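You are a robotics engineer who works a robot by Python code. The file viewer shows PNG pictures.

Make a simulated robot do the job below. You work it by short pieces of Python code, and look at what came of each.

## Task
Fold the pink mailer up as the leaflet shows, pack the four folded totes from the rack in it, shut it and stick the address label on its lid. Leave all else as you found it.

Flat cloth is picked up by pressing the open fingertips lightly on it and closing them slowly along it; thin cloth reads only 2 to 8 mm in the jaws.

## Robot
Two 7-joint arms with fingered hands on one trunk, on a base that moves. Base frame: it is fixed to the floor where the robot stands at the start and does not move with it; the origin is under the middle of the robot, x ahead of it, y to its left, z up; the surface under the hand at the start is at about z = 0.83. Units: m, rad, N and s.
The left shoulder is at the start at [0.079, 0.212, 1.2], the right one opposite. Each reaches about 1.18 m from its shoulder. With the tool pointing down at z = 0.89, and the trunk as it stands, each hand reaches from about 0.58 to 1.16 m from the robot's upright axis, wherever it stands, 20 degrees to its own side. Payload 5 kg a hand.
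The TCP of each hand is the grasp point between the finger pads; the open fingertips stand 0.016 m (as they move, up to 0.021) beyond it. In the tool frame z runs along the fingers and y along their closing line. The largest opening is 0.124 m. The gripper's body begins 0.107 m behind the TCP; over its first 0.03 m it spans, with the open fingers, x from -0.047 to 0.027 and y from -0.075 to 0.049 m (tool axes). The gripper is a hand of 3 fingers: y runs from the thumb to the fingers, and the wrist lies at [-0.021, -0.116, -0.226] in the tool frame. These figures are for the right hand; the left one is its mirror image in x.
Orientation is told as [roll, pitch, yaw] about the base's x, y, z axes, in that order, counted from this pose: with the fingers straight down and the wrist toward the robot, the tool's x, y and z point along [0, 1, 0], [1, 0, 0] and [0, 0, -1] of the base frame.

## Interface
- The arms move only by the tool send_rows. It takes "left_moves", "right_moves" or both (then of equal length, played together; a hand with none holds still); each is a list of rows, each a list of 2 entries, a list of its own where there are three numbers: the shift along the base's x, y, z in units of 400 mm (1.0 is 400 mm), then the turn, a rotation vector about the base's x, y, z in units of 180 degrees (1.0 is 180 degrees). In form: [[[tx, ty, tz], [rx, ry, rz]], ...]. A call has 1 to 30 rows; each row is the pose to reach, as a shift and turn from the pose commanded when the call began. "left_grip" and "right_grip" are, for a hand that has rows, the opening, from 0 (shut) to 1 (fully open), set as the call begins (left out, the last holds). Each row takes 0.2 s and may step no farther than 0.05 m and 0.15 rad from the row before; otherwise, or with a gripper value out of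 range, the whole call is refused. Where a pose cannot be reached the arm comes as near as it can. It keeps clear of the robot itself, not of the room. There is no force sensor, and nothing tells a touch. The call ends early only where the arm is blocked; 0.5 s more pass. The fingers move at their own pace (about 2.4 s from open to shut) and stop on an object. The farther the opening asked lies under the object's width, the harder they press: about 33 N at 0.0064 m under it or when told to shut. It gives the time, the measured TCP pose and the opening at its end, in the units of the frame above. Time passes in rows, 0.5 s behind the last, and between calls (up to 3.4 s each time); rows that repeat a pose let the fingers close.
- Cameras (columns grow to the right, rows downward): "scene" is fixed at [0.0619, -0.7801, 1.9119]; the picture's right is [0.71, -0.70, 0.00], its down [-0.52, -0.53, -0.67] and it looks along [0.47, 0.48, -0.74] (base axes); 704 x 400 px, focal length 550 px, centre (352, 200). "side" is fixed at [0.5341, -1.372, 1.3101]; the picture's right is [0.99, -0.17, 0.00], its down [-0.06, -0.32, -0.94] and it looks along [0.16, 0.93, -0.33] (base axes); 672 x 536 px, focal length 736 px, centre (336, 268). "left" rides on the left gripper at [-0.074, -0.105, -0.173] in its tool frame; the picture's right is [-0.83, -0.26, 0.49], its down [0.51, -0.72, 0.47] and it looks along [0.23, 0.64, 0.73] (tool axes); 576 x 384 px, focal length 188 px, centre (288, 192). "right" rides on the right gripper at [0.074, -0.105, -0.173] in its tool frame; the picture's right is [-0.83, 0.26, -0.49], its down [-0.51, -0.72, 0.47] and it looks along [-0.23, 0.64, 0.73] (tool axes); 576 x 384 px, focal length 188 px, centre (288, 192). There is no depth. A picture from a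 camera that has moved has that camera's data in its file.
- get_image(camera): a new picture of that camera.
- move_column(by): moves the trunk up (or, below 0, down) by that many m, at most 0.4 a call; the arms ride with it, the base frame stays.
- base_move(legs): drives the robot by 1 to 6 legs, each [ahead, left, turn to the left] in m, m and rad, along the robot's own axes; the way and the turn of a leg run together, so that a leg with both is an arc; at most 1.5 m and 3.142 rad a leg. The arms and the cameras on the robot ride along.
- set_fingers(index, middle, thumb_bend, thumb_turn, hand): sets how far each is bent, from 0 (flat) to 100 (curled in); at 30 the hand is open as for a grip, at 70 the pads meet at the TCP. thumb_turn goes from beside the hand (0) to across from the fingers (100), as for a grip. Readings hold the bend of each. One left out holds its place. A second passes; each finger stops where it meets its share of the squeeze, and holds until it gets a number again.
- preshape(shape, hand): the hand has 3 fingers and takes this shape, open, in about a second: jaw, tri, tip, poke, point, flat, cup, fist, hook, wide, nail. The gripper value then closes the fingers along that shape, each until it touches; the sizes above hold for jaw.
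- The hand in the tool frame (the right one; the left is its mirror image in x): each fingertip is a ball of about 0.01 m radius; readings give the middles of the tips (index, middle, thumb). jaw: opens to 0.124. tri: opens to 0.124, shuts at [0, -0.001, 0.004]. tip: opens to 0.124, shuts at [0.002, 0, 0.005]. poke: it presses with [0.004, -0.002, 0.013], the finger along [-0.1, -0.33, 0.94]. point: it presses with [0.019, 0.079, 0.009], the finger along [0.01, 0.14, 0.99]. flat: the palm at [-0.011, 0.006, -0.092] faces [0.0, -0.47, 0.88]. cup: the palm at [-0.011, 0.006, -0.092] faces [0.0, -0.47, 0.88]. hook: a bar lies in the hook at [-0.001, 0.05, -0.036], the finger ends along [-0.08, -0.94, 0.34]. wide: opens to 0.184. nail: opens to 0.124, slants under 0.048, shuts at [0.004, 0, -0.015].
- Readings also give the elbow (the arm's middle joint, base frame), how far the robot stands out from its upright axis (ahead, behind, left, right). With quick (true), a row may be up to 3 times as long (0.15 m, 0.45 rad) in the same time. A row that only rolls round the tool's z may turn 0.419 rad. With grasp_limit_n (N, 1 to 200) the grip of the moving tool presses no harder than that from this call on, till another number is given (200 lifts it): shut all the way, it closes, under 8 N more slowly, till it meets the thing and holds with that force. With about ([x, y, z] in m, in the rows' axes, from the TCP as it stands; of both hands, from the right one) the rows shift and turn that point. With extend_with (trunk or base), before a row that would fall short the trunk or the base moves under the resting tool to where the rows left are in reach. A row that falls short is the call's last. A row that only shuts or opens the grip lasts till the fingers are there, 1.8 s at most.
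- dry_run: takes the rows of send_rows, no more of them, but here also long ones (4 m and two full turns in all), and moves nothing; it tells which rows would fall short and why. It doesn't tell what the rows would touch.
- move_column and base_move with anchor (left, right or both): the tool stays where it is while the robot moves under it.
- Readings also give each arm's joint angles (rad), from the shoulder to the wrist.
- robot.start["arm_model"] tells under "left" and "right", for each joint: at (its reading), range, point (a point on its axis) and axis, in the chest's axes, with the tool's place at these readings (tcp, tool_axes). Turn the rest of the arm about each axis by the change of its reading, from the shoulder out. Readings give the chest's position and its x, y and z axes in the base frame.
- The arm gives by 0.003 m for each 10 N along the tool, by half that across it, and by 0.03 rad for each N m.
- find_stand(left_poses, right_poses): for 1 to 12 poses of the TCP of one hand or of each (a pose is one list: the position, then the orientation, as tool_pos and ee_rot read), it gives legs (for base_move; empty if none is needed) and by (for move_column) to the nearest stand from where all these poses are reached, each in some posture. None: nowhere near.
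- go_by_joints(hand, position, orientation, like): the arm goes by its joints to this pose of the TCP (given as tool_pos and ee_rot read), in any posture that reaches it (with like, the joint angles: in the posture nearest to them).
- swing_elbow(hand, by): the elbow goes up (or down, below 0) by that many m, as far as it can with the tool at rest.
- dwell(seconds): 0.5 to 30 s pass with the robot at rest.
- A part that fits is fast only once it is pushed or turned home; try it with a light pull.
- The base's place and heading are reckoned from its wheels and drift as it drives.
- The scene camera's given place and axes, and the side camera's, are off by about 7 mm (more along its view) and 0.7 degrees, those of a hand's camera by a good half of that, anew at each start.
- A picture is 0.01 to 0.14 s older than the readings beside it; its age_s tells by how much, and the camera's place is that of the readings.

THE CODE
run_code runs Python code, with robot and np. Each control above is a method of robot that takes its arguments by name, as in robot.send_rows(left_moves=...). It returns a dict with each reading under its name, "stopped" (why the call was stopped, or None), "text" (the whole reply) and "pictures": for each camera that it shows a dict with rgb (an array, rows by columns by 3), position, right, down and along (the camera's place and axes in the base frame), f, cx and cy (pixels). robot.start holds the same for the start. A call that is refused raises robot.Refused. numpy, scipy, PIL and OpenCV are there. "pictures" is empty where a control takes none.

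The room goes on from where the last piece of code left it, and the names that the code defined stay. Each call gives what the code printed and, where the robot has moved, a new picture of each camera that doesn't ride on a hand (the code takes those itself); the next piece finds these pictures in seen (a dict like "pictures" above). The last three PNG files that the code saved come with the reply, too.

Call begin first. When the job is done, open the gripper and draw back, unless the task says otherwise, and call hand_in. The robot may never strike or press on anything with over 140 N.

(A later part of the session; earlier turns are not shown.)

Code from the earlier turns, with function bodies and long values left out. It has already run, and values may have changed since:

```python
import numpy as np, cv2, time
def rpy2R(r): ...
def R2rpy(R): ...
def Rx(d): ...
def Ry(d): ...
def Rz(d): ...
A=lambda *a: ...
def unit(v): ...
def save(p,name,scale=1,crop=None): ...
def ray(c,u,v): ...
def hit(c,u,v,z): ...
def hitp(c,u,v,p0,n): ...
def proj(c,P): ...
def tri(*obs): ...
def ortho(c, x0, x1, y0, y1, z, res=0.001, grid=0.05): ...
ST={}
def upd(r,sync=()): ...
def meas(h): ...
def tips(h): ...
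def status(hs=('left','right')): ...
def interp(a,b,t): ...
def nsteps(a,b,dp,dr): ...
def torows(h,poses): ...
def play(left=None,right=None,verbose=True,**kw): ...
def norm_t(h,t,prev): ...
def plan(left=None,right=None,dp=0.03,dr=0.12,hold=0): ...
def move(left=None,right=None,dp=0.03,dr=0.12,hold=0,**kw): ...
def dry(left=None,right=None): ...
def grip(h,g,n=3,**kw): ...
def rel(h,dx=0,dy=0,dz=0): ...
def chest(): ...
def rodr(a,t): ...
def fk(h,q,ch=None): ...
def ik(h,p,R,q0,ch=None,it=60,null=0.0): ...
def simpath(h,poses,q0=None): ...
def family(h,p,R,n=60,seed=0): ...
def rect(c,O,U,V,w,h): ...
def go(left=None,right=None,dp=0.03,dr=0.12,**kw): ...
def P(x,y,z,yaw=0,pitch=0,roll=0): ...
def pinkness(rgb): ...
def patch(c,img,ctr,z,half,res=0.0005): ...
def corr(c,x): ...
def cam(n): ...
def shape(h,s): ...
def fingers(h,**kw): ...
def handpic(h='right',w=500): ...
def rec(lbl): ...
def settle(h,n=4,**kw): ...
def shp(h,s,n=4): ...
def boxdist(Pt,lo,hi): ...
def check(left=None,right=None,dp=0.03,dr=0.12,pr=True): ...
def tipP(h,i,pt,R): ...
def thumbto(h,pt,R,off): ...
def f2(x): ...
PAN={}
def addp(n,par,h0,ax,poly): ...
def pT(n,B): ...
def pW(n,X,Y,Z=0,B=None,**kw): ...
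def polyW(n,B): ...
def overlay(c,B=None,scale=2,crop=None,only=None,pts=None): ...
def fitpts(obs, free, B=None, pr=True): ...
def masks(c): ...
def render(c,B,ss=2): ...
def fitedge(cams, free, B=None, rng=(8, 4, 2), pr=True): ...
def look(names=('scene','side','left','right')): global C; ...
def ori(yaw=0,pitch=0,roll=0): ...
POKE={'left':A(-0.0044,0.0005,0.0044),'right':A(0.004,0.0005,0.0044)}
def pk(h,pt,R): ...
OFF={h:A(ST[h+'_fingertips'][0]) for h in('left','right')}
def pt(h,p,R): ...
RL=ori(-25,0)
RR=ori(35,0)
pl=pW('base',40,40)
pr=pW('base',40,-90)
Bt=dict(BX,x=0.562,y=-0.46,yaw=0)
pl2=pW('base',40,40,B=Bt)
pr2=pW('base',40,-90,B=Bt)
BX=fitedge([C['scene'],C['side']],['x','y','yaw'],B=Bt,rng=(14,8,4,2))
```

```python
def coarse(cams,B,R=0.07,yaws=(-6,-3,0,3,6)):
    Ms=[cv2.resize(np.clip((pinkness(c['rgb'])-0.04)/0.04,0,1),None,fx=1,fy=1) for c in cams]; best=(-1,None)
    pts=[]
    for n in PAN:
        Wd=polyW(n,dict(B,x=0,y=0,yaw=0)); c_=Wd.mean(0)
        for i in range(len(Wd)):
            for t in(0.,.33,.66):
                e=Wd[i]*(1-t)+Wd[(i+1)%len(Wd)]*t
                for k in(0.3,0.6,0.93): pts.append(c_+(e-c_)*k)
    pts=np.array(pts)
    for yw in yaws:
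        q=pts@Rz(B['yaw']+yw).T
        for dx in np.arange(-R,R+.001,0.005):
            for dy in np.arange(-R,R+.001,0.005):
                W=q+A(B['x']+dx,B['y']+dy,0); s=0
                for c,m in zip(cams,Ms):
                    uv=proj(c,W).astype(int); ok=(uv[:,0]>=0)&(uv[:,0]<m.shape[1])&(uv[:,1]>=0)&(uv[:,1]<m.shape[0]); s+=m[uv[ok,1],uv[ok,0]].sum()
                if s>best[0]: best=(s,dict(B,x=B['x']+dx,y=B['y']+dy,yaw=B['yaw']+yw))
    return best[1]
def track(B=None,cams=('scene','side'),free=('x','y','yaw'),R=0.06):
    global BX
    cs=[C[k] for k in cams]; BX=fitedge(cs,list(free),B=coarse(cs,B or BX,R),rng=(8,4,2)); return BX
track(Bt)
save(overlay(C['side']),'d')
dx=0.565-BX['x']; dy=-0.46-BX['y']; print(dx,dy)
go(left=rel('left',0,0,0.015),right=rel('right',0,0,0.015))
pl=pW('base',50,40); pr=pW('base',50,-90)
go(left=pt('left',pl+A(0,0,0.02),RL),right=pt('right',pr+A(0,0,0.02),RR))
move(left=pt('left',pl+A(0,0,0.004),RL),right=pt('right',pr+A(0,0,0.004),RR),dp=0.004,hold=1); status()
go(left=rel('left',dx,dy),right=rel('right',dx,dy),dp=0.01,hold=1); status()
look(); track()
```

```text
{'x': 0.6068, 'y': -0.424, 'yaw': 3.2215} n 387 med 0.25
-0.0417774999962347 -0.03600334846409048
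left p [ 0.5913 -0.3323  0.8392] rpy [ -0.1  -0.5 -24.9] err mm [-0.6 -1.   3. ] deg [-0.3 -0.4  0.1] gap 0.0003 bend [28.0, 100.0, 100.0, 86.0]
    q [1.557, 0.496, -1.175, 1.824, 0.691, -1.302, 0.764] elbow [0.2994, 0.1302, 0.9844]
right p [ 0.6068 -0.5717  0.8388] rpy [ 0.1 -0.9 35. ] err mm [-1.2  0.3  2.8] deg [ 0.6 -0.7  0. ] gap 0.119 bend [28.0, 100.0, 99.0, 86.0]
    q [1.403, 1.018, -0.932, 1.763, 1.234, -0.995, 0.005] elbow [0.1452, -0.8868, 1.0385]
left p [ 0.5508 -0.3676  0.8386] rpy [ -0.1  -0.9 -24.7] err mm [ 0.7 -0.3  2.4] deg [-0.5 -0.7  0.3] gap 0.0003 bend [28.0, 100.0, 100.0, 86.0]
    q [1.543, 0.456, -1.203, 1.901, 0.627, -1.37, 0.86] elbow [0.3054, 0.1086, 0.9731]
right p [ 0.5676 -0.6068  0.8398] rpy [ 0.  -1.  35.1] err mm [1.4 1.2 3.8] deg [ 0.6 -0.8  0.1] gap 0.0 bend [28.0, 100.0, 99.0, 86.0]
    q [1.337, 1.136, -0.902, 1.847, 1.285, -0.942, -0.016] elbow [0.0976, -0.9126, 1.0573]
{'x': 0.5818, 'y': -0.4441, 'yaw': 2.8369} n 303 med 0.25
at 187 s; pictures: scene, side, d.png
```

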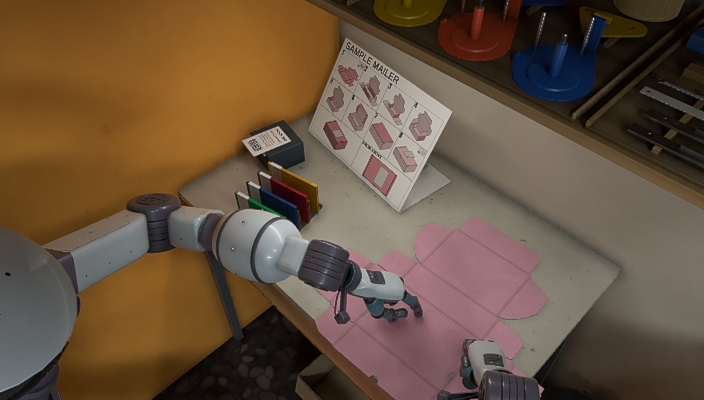

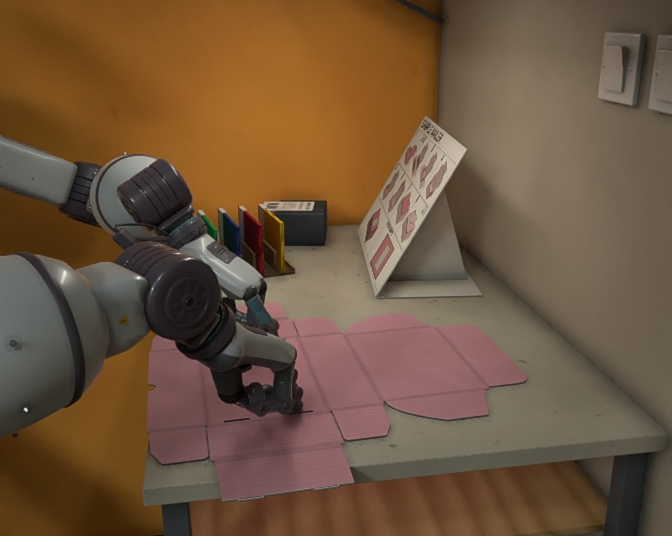

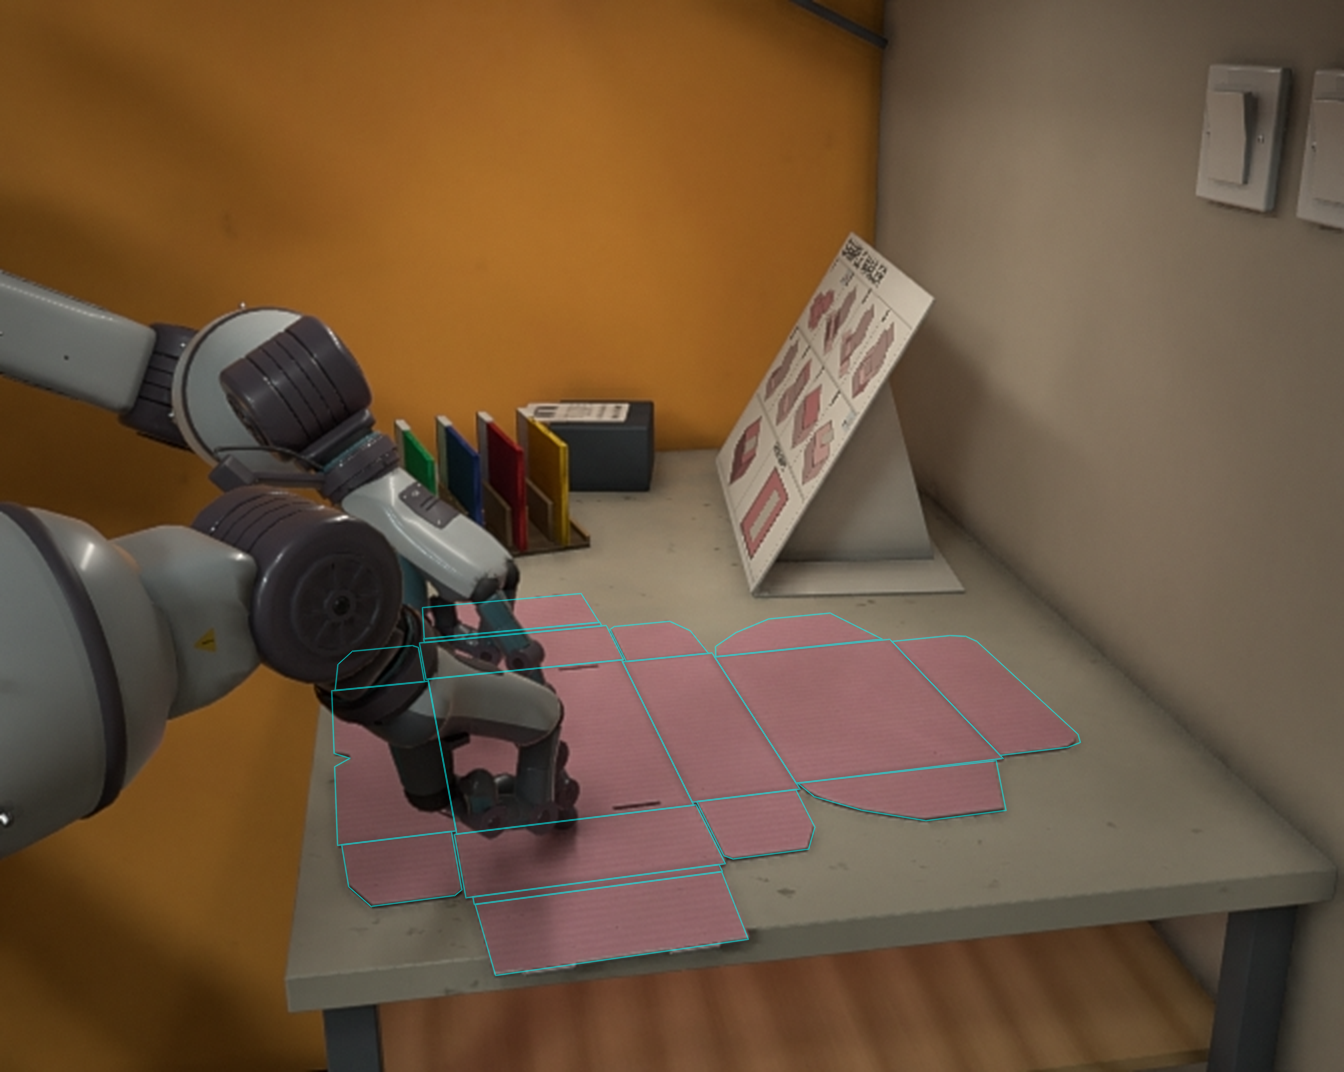

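```python
go(left=rel('left',0,0,0.02),right=rel('right',0,0,0.02))
RL=ori(-25,-12); RR=ori(35,-12)
pl=pW('base',62,30); pr=pW('base',62,-90)
go(left=pt('left',pl+A(0,0,0.022),RL),right=pt('right',pr+A(0,0,0.022),RR))
move(left=pt('left',pl+A(0,0,0.005),RL),right=pt('right',pr+A(0,0,0.005),RR),dp=0.004,hold=1); status()
b0=dict(BX)
go(left=rel('left',-0.027,-0.03),right=rel('right',-0.033,-0.03),dp=0.005,hold=1); status()
look(); track(); print(BX['x']-b0['x'],BX['y']-b0['y'])
```

```text
left p [ 0.5822 -0.3616  0.8227] rpy [ -0.2 -12.5 -25. ] err mm [1.  0.2 1.7] deg [-0.4 -0.4 -0.1] gap 0.0 bend [28.0, 100.0, 100.0, 86.0]
    q [1.466, 0.504, -1.201, 1.911, 0.415, -1.176, 0.887] elbow [0.2835, 0.1342, 0.9505]
right p [ 0.596  -0.5915  0.8236] rpy [  0.2 -12.7  35. ] err mm [ 0.2 -0.6  3. ] deg [ 0.6 -0.4 -0. ] gap 0.119 bend [28.0, 100.0, 99.0, 86.0]
    q [1.26, 1.131, -0.895, 1.82, 1.278, -0.681, -0.056] elbow [0.0859, -0.9146, 1.041]
left p [ 0.5584 -0.3914  0.8238] rpy [ -0.3 -12.7 -24.6] err mm [4.2 0.4 2.8] deg [-0.6 -0.5  0.3] gap 0.0 bend [28.0, 100.0, 100.0, 86.0]
    q [1.456, 0.457, -1.222, 1.946, 0.361, -1.239, 0.937] elbow [0.2828, 0.1103, 0.9422]
right p [ 0.5647 -0.6197  0.8229] rpy [  0.1 -13.1  35. ] err mm [1.9 1.2 2.3] deg [ 0.7 -0.8  0. ] gap 0.119 bend [28.0, 100.0, 99.0, 86.0]
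    q [1.203, 1.229, -0.878, 1.874, 1.344, -0.618, -0.098] elbow [0.0519, -0.935, 1.0641]
{'x': 0.5686, 'y': -0.4568, 'yaw': 2.8656} n 299 med 0.25
-0.013227878870841092 -0.01265728504174557
at 192 s; pictures: scene, side
```

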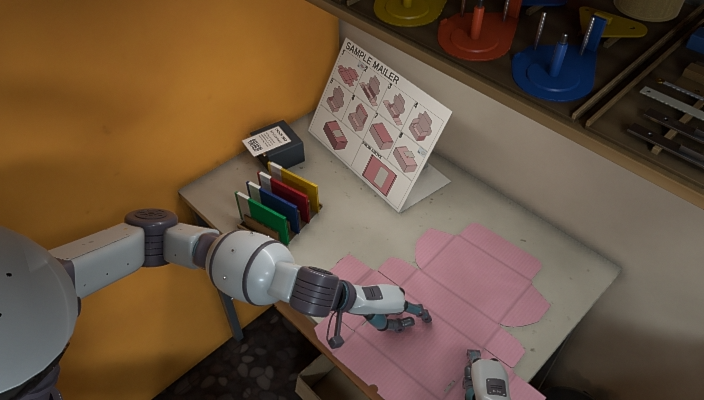

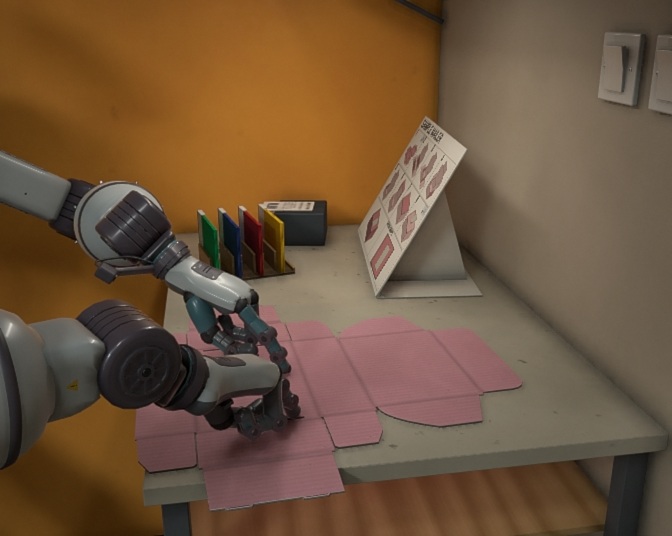

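```python
go(left=rel('left',0,0,0.07),right=[rel('right',0,0,0.07),P(0.46,-0.56,0.95,10,-15)])
shp('left','poke'); shp('right','nail'); grip('right',0.35,n=8); settle('right',index=0,middle=0)
POKE['left']=A(ST['left_fingertips'][0]); TH=A(ST['right_fingertips'][2]); print(ST['right_fingertips'],POKE)
RL=ori(-80,-8); pl=pW('base',25,62)
go(left=[pk('left',pl+A(0,0,0.08),RL),pk('left',pl+A(0,0,0.02),RL)]); move(left=pk('left',pl+A(0,0,0.007),RL),dp=0.004,hold=1)
Rn=ori(3,-20)
def th(p,R,h='right'): return (A(p)-R@TH,R)
w=[th(pW('front',-190,-52,70),Rn),th(pW('front',-190,-52,-22),Rn),th(pW('front',-143,-52,-22),Rn)]
check(right=w); go(right=w[:2]); go(right=w[2],dp=0.01,hold=1); status(); print(tips('right'))
look(); save(overlay(C['left']),'l'); save(overlay(C['side']),'d')
```

```text
[[0.0162, 0.119, -0.03], [-0.0148, 0.1312, -0.0237], [0.0033, -0.0334, -0.0158]] {'left': array([-0.0039,  0.0003,  0.004 ]), 'right': array([0.004 , 0.0005, 0.0044])}
right maxerr 0.0214 qend [ 1.02  1.16 -0.96  2.34  0.09 -1.09  1.27] margin [1.82 1.23 1.6  0.03 2.32 0.85 1.66] 
   elbow min [ 0.01 -0.95  1.01] max [ 0.04 -0.92  1.1 ] wrist end [ 0.28 -0.55  0.98] rack 0.442 table 0.133 shelf 0.369
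right maxerr 0.0214 qend [ 0.95  1.22 -0.97  2.44  0.01 -1.11  1.34] margin [1.82 1.23 1.6  0.03 2.32 0.85 1.66] 
   elbow min [ 0.01 -0.95  1.03] max [ 0.03 -0.93  1.1 ] wrist end [ 0.23 -0.55  0.98] rack 0.465 table 0.169 shelf 0.369
Traceback (most recent call last):
  File "code33", line 10, in <module>
    check(right=w); go(right=w[:2]); go(right=w[2],dp=0.01,hold=1); status(); print(tips('right'))
                    ~~^^^^^^^^^^^^^
  File "code16", line 4, in go
    check(left,right); raise RuntimeError('check failed')
                       ^^^^^^^^^^^^^^^^^^^^^^^^^^^^^^^^^^
RuntimeError: check failed
at 214 s; pictures: scene, side
```

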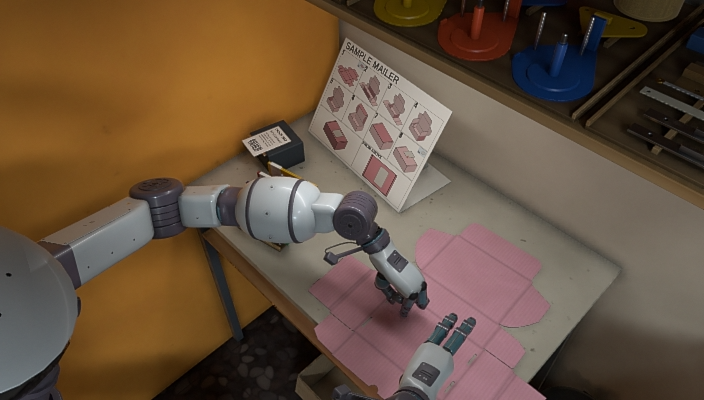

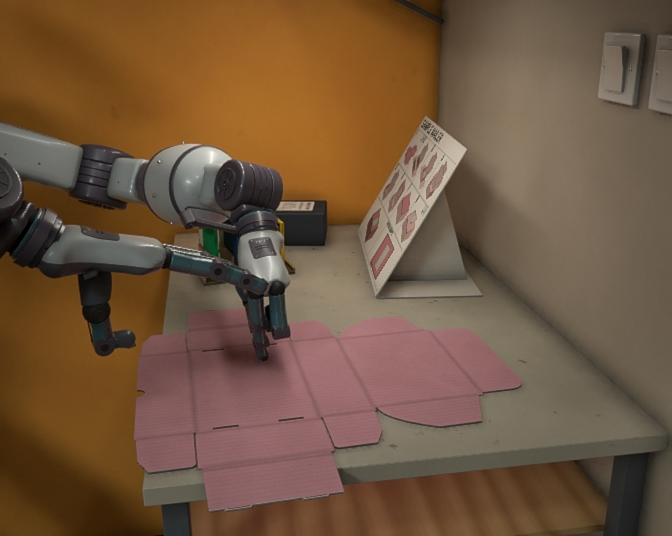

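```python
Rn=ori(10,-15)
w=[th(pW('front',-170,-62,30),Rn),th(pW('front',-170,-62,-20),Rn),th(pW('front',-144,-62,-20),Rn)]
check(right=w); go(right=w[:2],dp=0.02); go(right=w[2],dp=0.01,hold=1); status(); print(tips('right'))
look(); save(overlay(C['left']),'l'); save(overlay(C['side']),'d')
```

```text
right maxerr 0.0000 qend [ 1.01  1.19 -0.89  2.31  0.31 -0.98  1.07] margin [1.81 1.23 1.68 0.1  2.25 0.97 1.88] 
   elbow min [ 0.02 -0.95  1.02] max [ 0.03 -0.93  1.1 ] wrist end [ 0.3  -0.57  0.99] rack 0.459 table 0.130 shelf 0.358
left p [ 0.5954 -0.392   0.847 ] rpy [  0.2  -8.1 -79.9] err mm [1.3 0.1 4.1] deg [-0.1 -0.2  0.1] gap 0.0 bend [71.0, 93.0, 100.0, 100.0]
    q [1.634, 0.45, -1.201, 1.555, 1.478, -0.983, -0.475] elbow [0.3246, 0.1067, 1.0089]
right p [ 0.4636 -0.5218  0.8041] rpy [  0.1 -15.1   9.7] err mm [-0.6  1.  -1.3] deg [ 0.1 -0.1 -0.3] gap 0.1375 bend [0.0, 0.0, 36.0, 100.0]
    q [0.997, 1.18, -0.878, 2.307, 0.298, -0.983, 1.077] elbow [0.032, -0.9227, 1.0224]
[[ 0.5664 -0.4879  0.8641]
 [ 0.5849 -0.5162  0.8612]
 [ 0.4272 -0.5247  0.8106]]
at 217 s; pictures: scene, side, l.png, d.png
```

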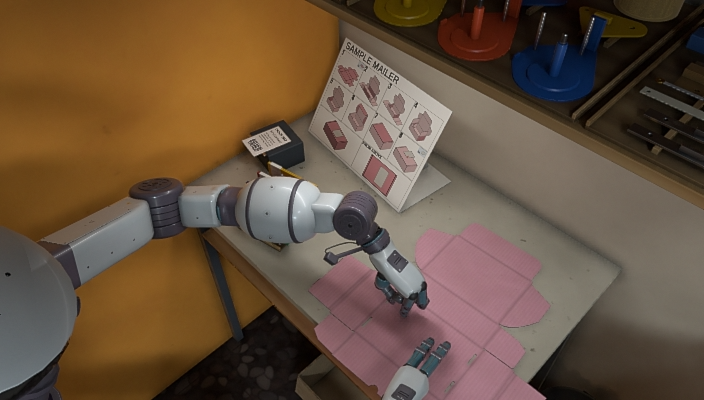

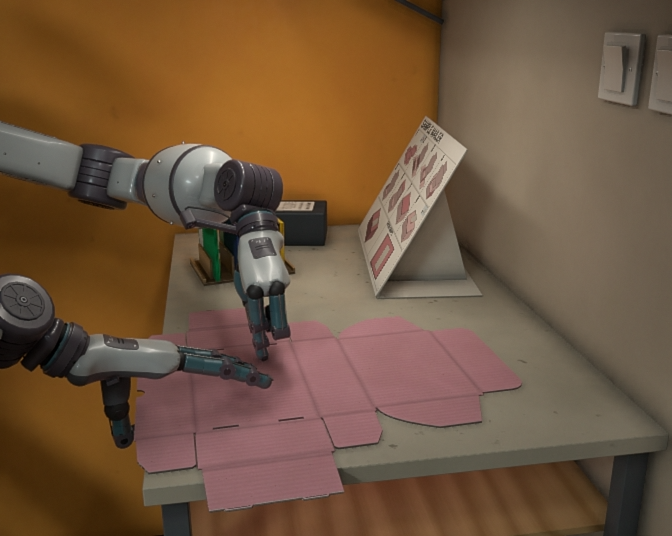

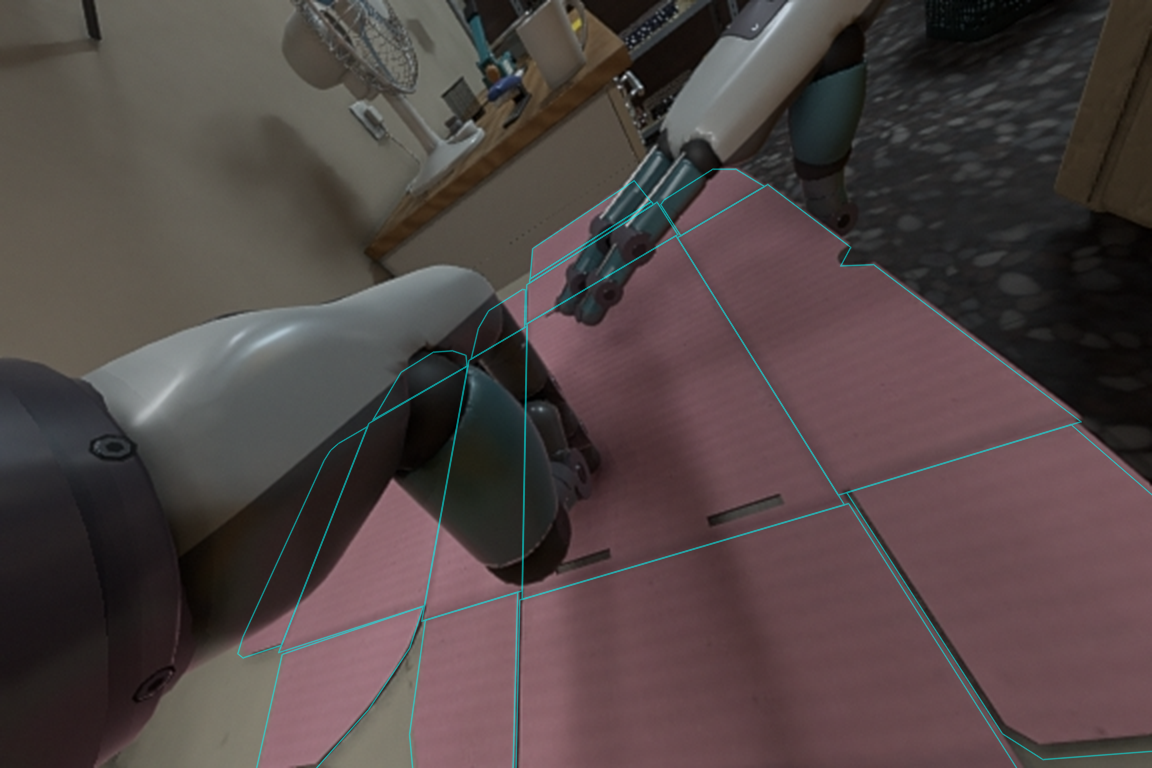

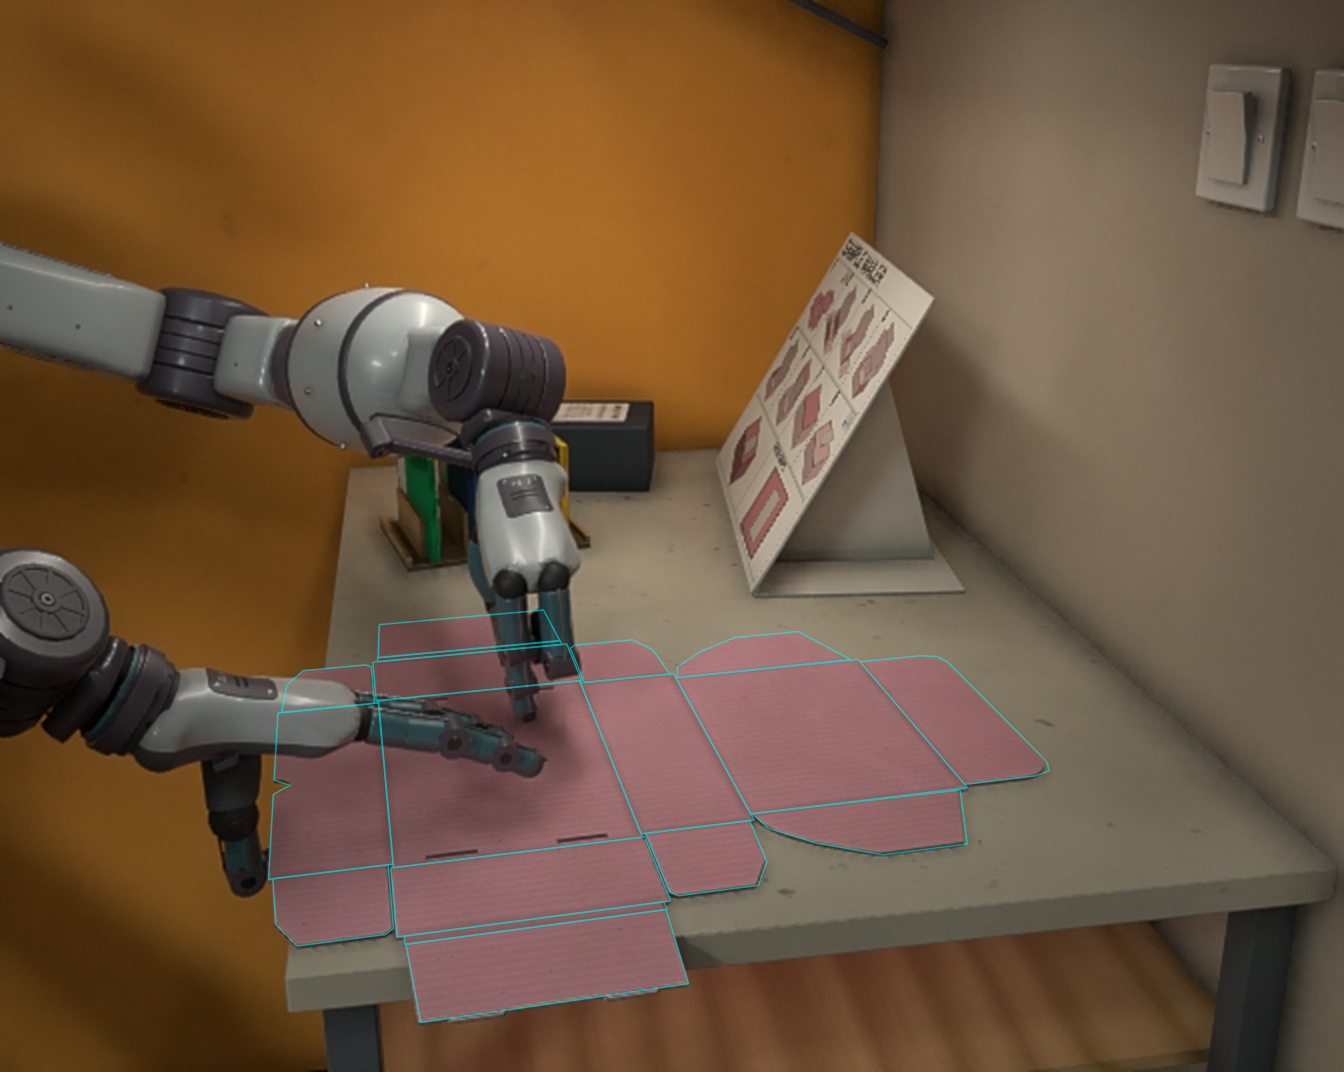

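```python
def arcF(a0,a1,n): 
    return [th(pW('front',-144+min(a,60)/60*7,-62,-13,front=a),ori(10-10*min(a,50)/50,-15)) for a in np.linspace(a0,a1,n)]
w=arcF(0,50,11); go(right=w,dp=0.008,hold=1); status()
BX['front']=50; look(); save(overlay(C['left']),'l'); save(overlay(C['side'],scale=3,crop=(60,250,560,536)),'d')
```

```text
left p [ 0.5967 -0.3907  0.8522] rpy [  0.3  -8.4 -79.8] err mm [2.6 1.4 9.3] deg [-0.3 -0.3  0.3] gap 0.0 bend [70.0, 93.0, 100.0, 100.0]
    q [1.639, 0.452, -1.196, 1.557, 1.482, -0.984, -0.473] elbow [0.3243, 0.1096, 1.0077]
right p [ 0.4813 -0.5284  0.8641] rpy [  0.3 -15.5  -0.1] err mm [-0.8 -0.1 -0.2] deg [ 0.3 -0.5  0. ] gap 0.1417 bend [0.0, 0.0, 36.0, 100.0]
    q [1.094, 1.133, -0.831, 2.351, 0.349, -1.232, 1.147] elbow [0.0596, -0.9156, 1.0184]
at 220 s; pictures: scene, side, l.png, d.png
```

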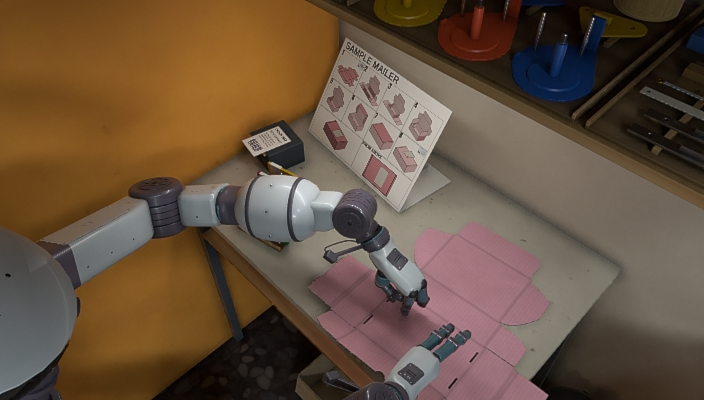

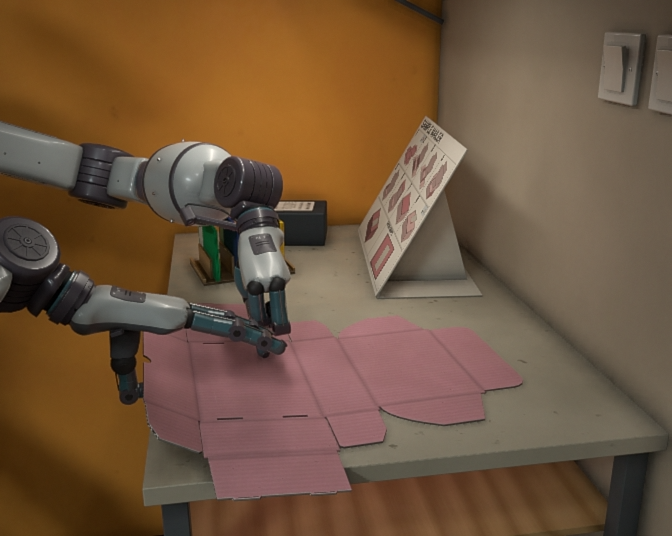

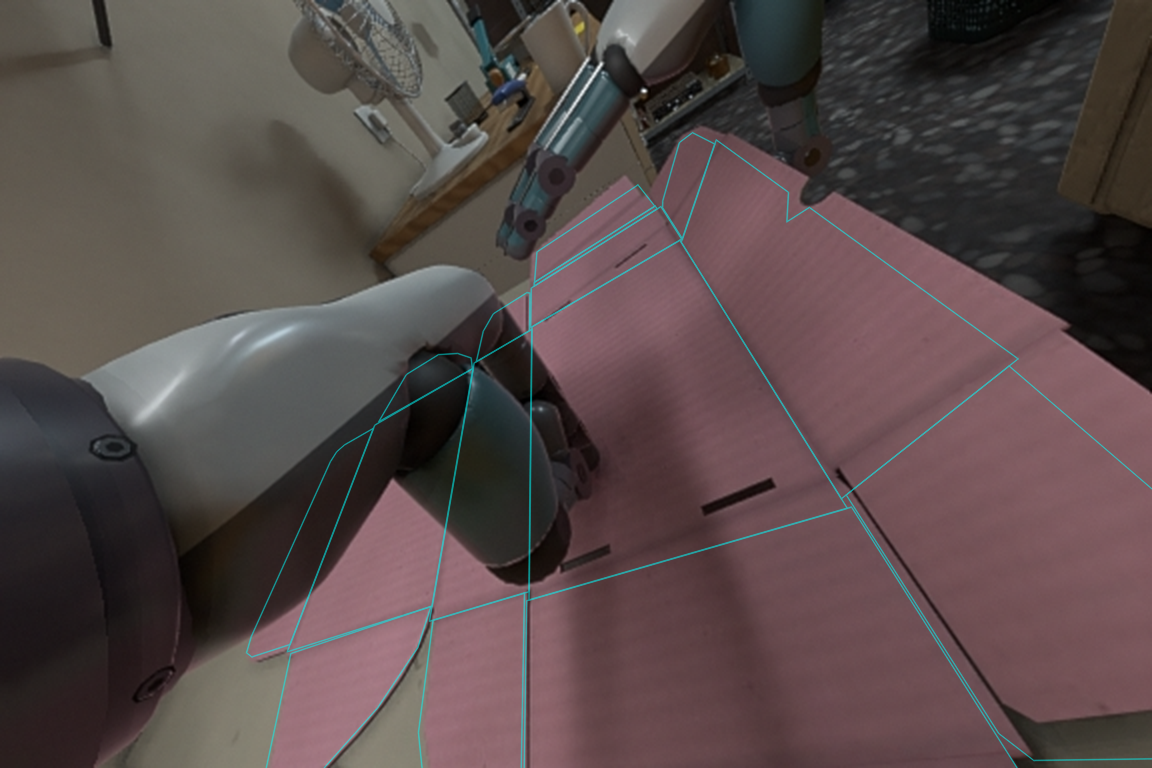

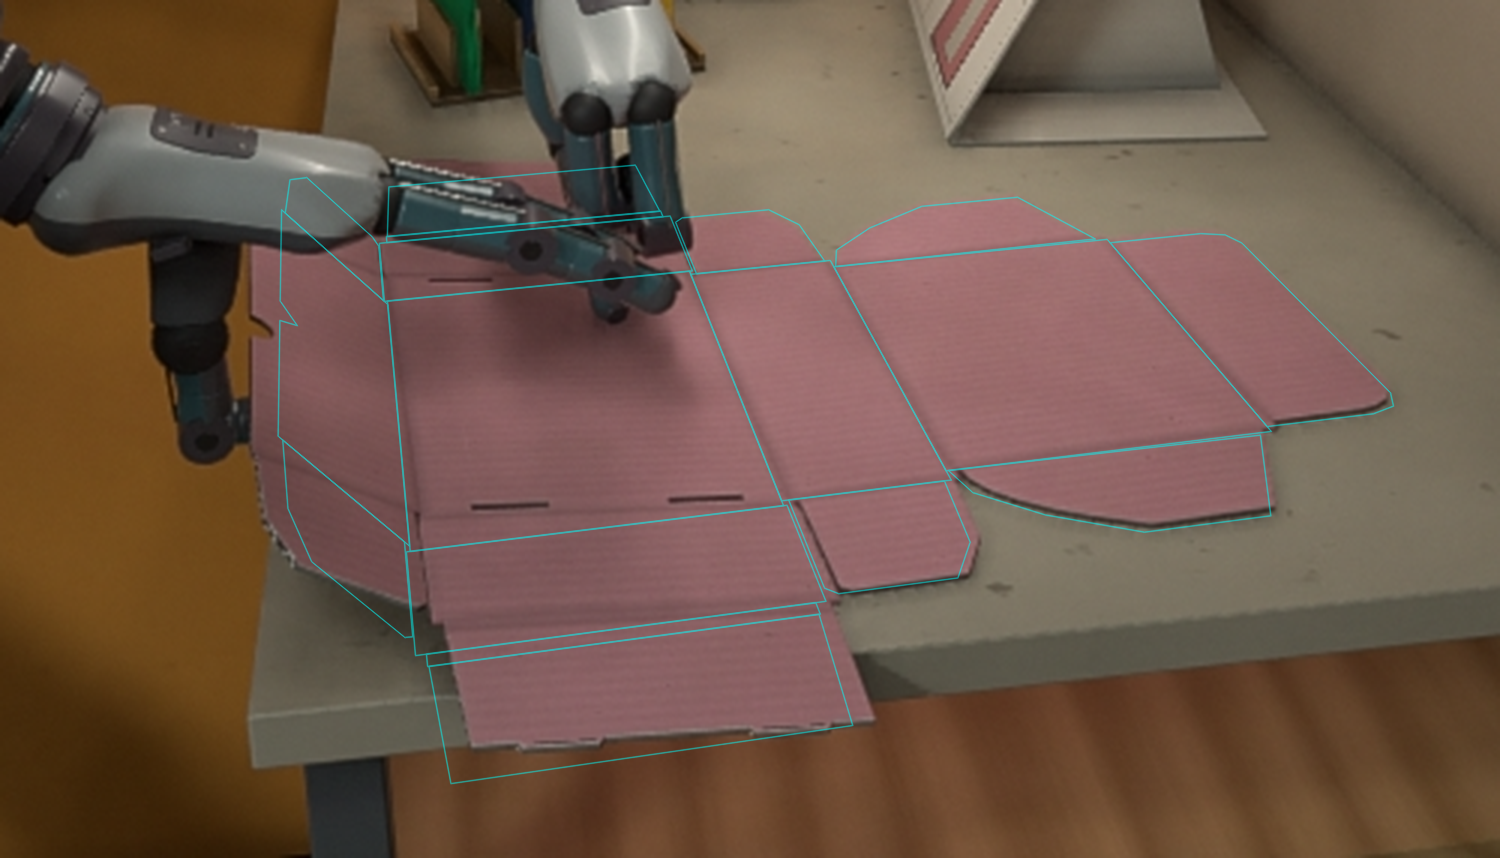

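```python
BX['front']=30; BX['pitch']=5; BX['z']=0.839
fitedge([C['scene'],C['side'],C['left']],['x','y','z','yaw','pitch','roll','front','back'],rng=(10,6,3))
BX.update(pitch=0,z=0.832)
for a0,a1 in((50,70),(70,90)):
    go(right=arcF(a0,a1,5),dp=0.006,hold=1); status()
BX['front']=90; look(); save(overlay(C['left']),'l'); save(overlay(C['side'],scale=3,crop=(60,250,560,536)),'d')
```

```text
{'x': 0.5709, 'y': -0.4585, 'z': 0.8412, 'yaw': 4.0246, 'pitch': 6.6366, 'roll': -0.1237, 'front': 23.1673, 'back': 6.3606} n 429 med 0.32
left p [ 0.5964 -0.3903  0.8512] rpy [  0.5  -8.3 -79.8] err mm [2.3 1.8 8.3] deg [-0.2 -0.5  0.3] gap 0.0 bend [70.0, 93.0, 100.0, 100.0]
    q [1.641, 0.452, -1.196, 1.559, 1.48, -0.986, -0.473] elbow [0.3243, 0.1096, 1.0077]
right p [ 0.4982 -0.5277  0.8775] rpy [  0.4 -15.4  -0.1] err mm [-0.5 -0.3 -0.3] deg [ 0.4 -0.4  0. ] gap 0.1421 bend [0.0, 0.0, 36.0, 100.0]
    q [1.148, 1.114, -0.838, 2.325, 0.393, -1.244, 1.121] elbow [0.0731, -0.9097, 1.0158]
left p [ 0.5975 -0.3906  0.8513] rpy [  0.5  -8.4 -79.8] err mm [3.4 1.5 8.4] deg [-0.3 -0.5  0.3] gap 0.0 bend [68.0, 93.0, 100.0, 100.0]
    q [1.639, 0.452, -1.197, 1.559, 1.48, -0.984, -0.473] elbow [0.326, 0.1065, 1.0069]
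right p [ 0.5201 -0.5269  0.8852] rpy [  0.4 -15.4  -0.1] err mm [ 1.5 -0.4 -0.7] deg [ 0.4 -0.4  0. ] gap 0.1421 bend [0.0, 0.0, 36.0, 100.0]
    q [1.183, 1.082, -0.829, 2.283, 0.422, -1.251, 1.084] elbow [0.0887, -0.9061, 1.0124]
at 223 s; pictures: scene, side, l.png, d.png
```

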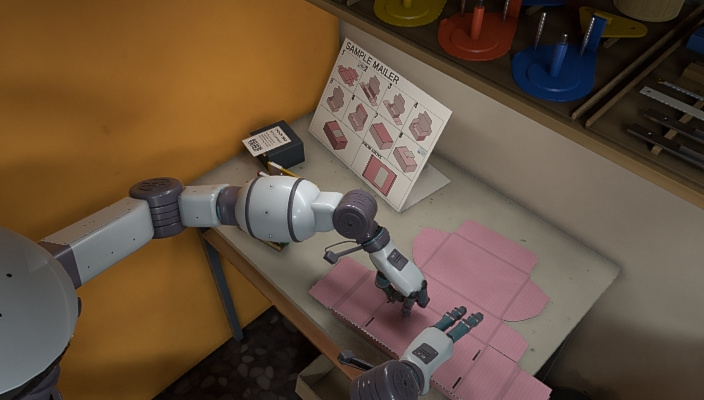

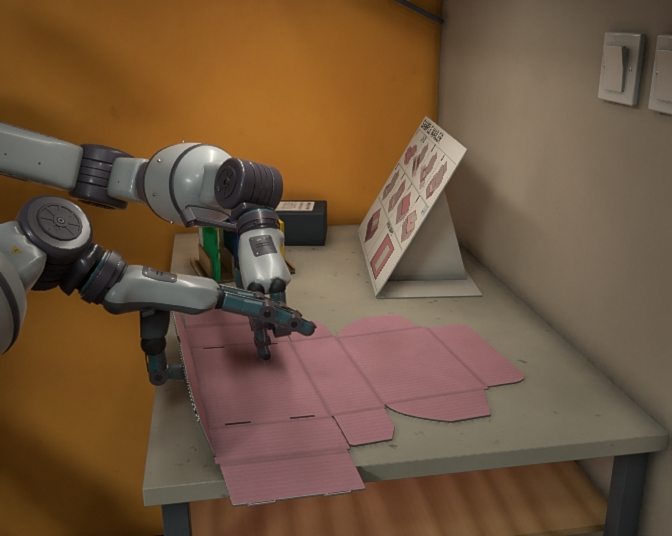

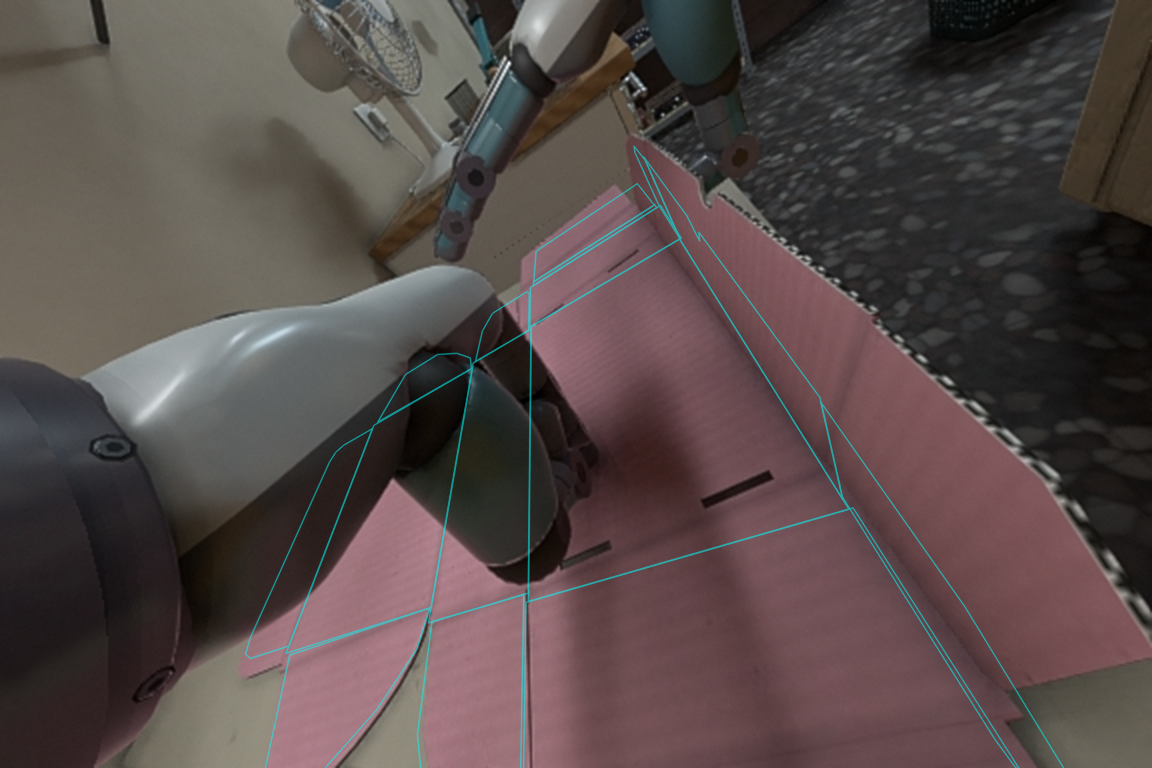

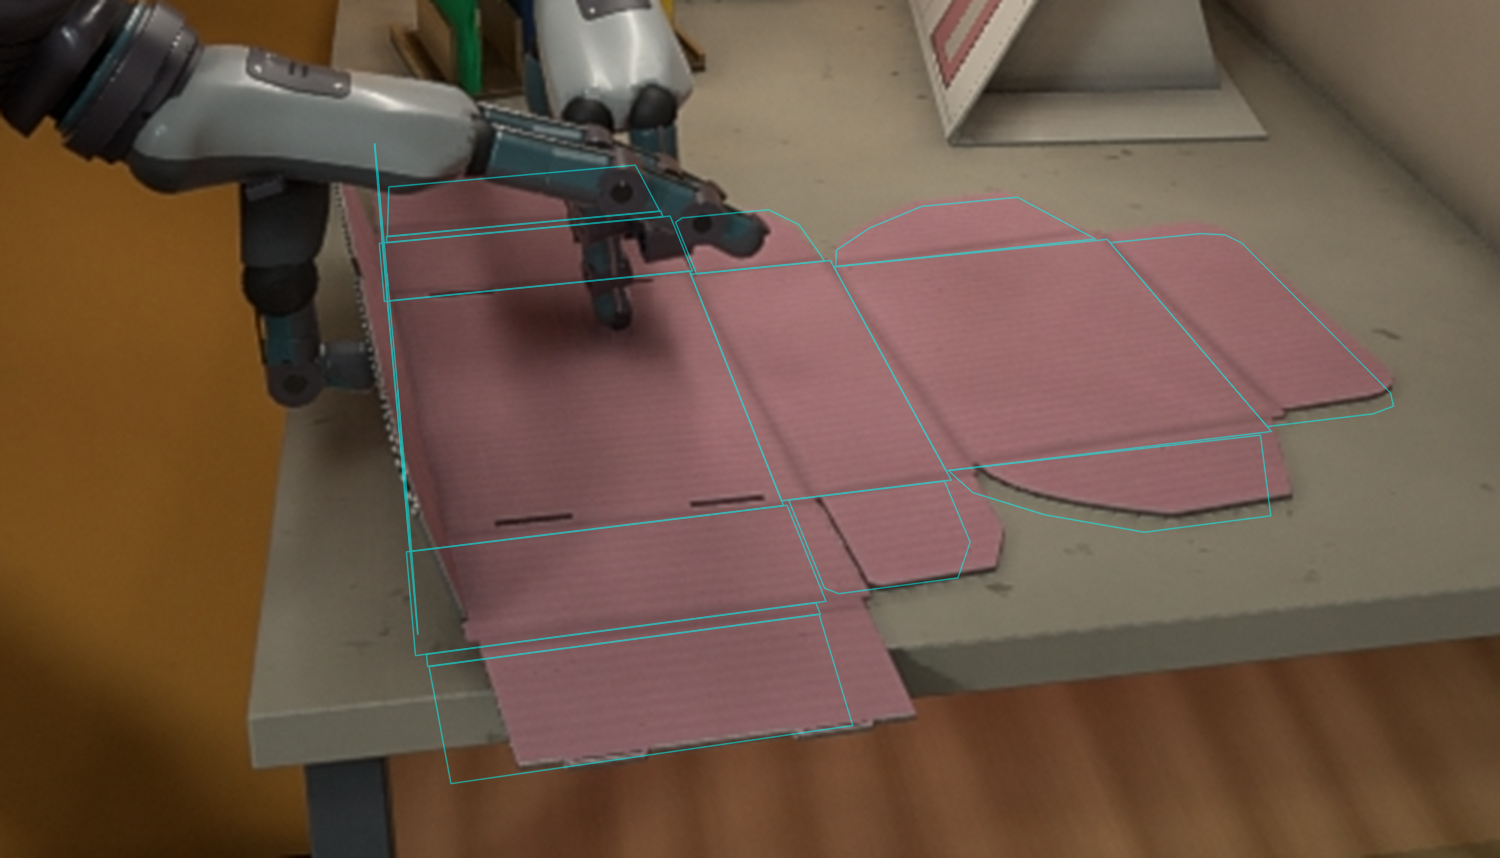

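```python
B1=fitedge([C['scene'],C['side'],C['left']],['x','y','z','yaw','pitch','front','back'],B=dict(BX,front=72,yaw=6,x=0.578,pitch=4,z=0.837,back=4),rng=(10,6,3))
go(right=rel('right',-0.055,0,0.0),dp=0.008,hold=3); status()
look()
BX=fitedge([C['scene'],C['side'],C['left']],['x','y','yaw','front'],B=dict(B1,front=45,pitch=0,z=0.832,back=0),rng=(20,10,6,3))
save(overlay(C['left']),'l'); save(overlay(C['side'],scale=3,crop=(60,250,560,536)),'d')
```

```text
{'x': 0.5747, 'y': -0.4626, 'z': 0.8381, 'yaw': 6.4569, 'pitch': 3.2706, 'front': 72.3304, 'back': 2.8463} n 520 med 0.36
left p [ 0.5947 -0.3918  0.8472] rpy [  0.3  -8.1 -79.9] err mm [0.6 0.3 4.3] deg [-0.1 -0.3  0.2] gap 0.0 bend [69.0, 93.0, 100.0, 100.0]
    q [1.644, 0.454, -1.213, 1.557, 1.487, -0.974, -0.473] elbow [0.3268, 0.1083, 1.0106]
right p [ 0.4654 -0.5264  0.8851] rpy [  0.3 -15.1  -0.3] err mm [ 1.8  0.1 -0.8] deg [ 0.3 -0.1 -0.3] gap 0.1378 bend [0.0, 0.0, 37.0, 100.0]
    q [1.126, 1.162, -0.833, 2.409, 0.387, -1.274, 1.168] elbow [0.0614, -0.9197, 1.0318]
{'x': 0.5746, 'y': -0.4623, 'yaw': 6.5821, 'front': 42.6036} n 453 med 0.4
at 225 s; pictures: scene, side, l.png, d.png
```

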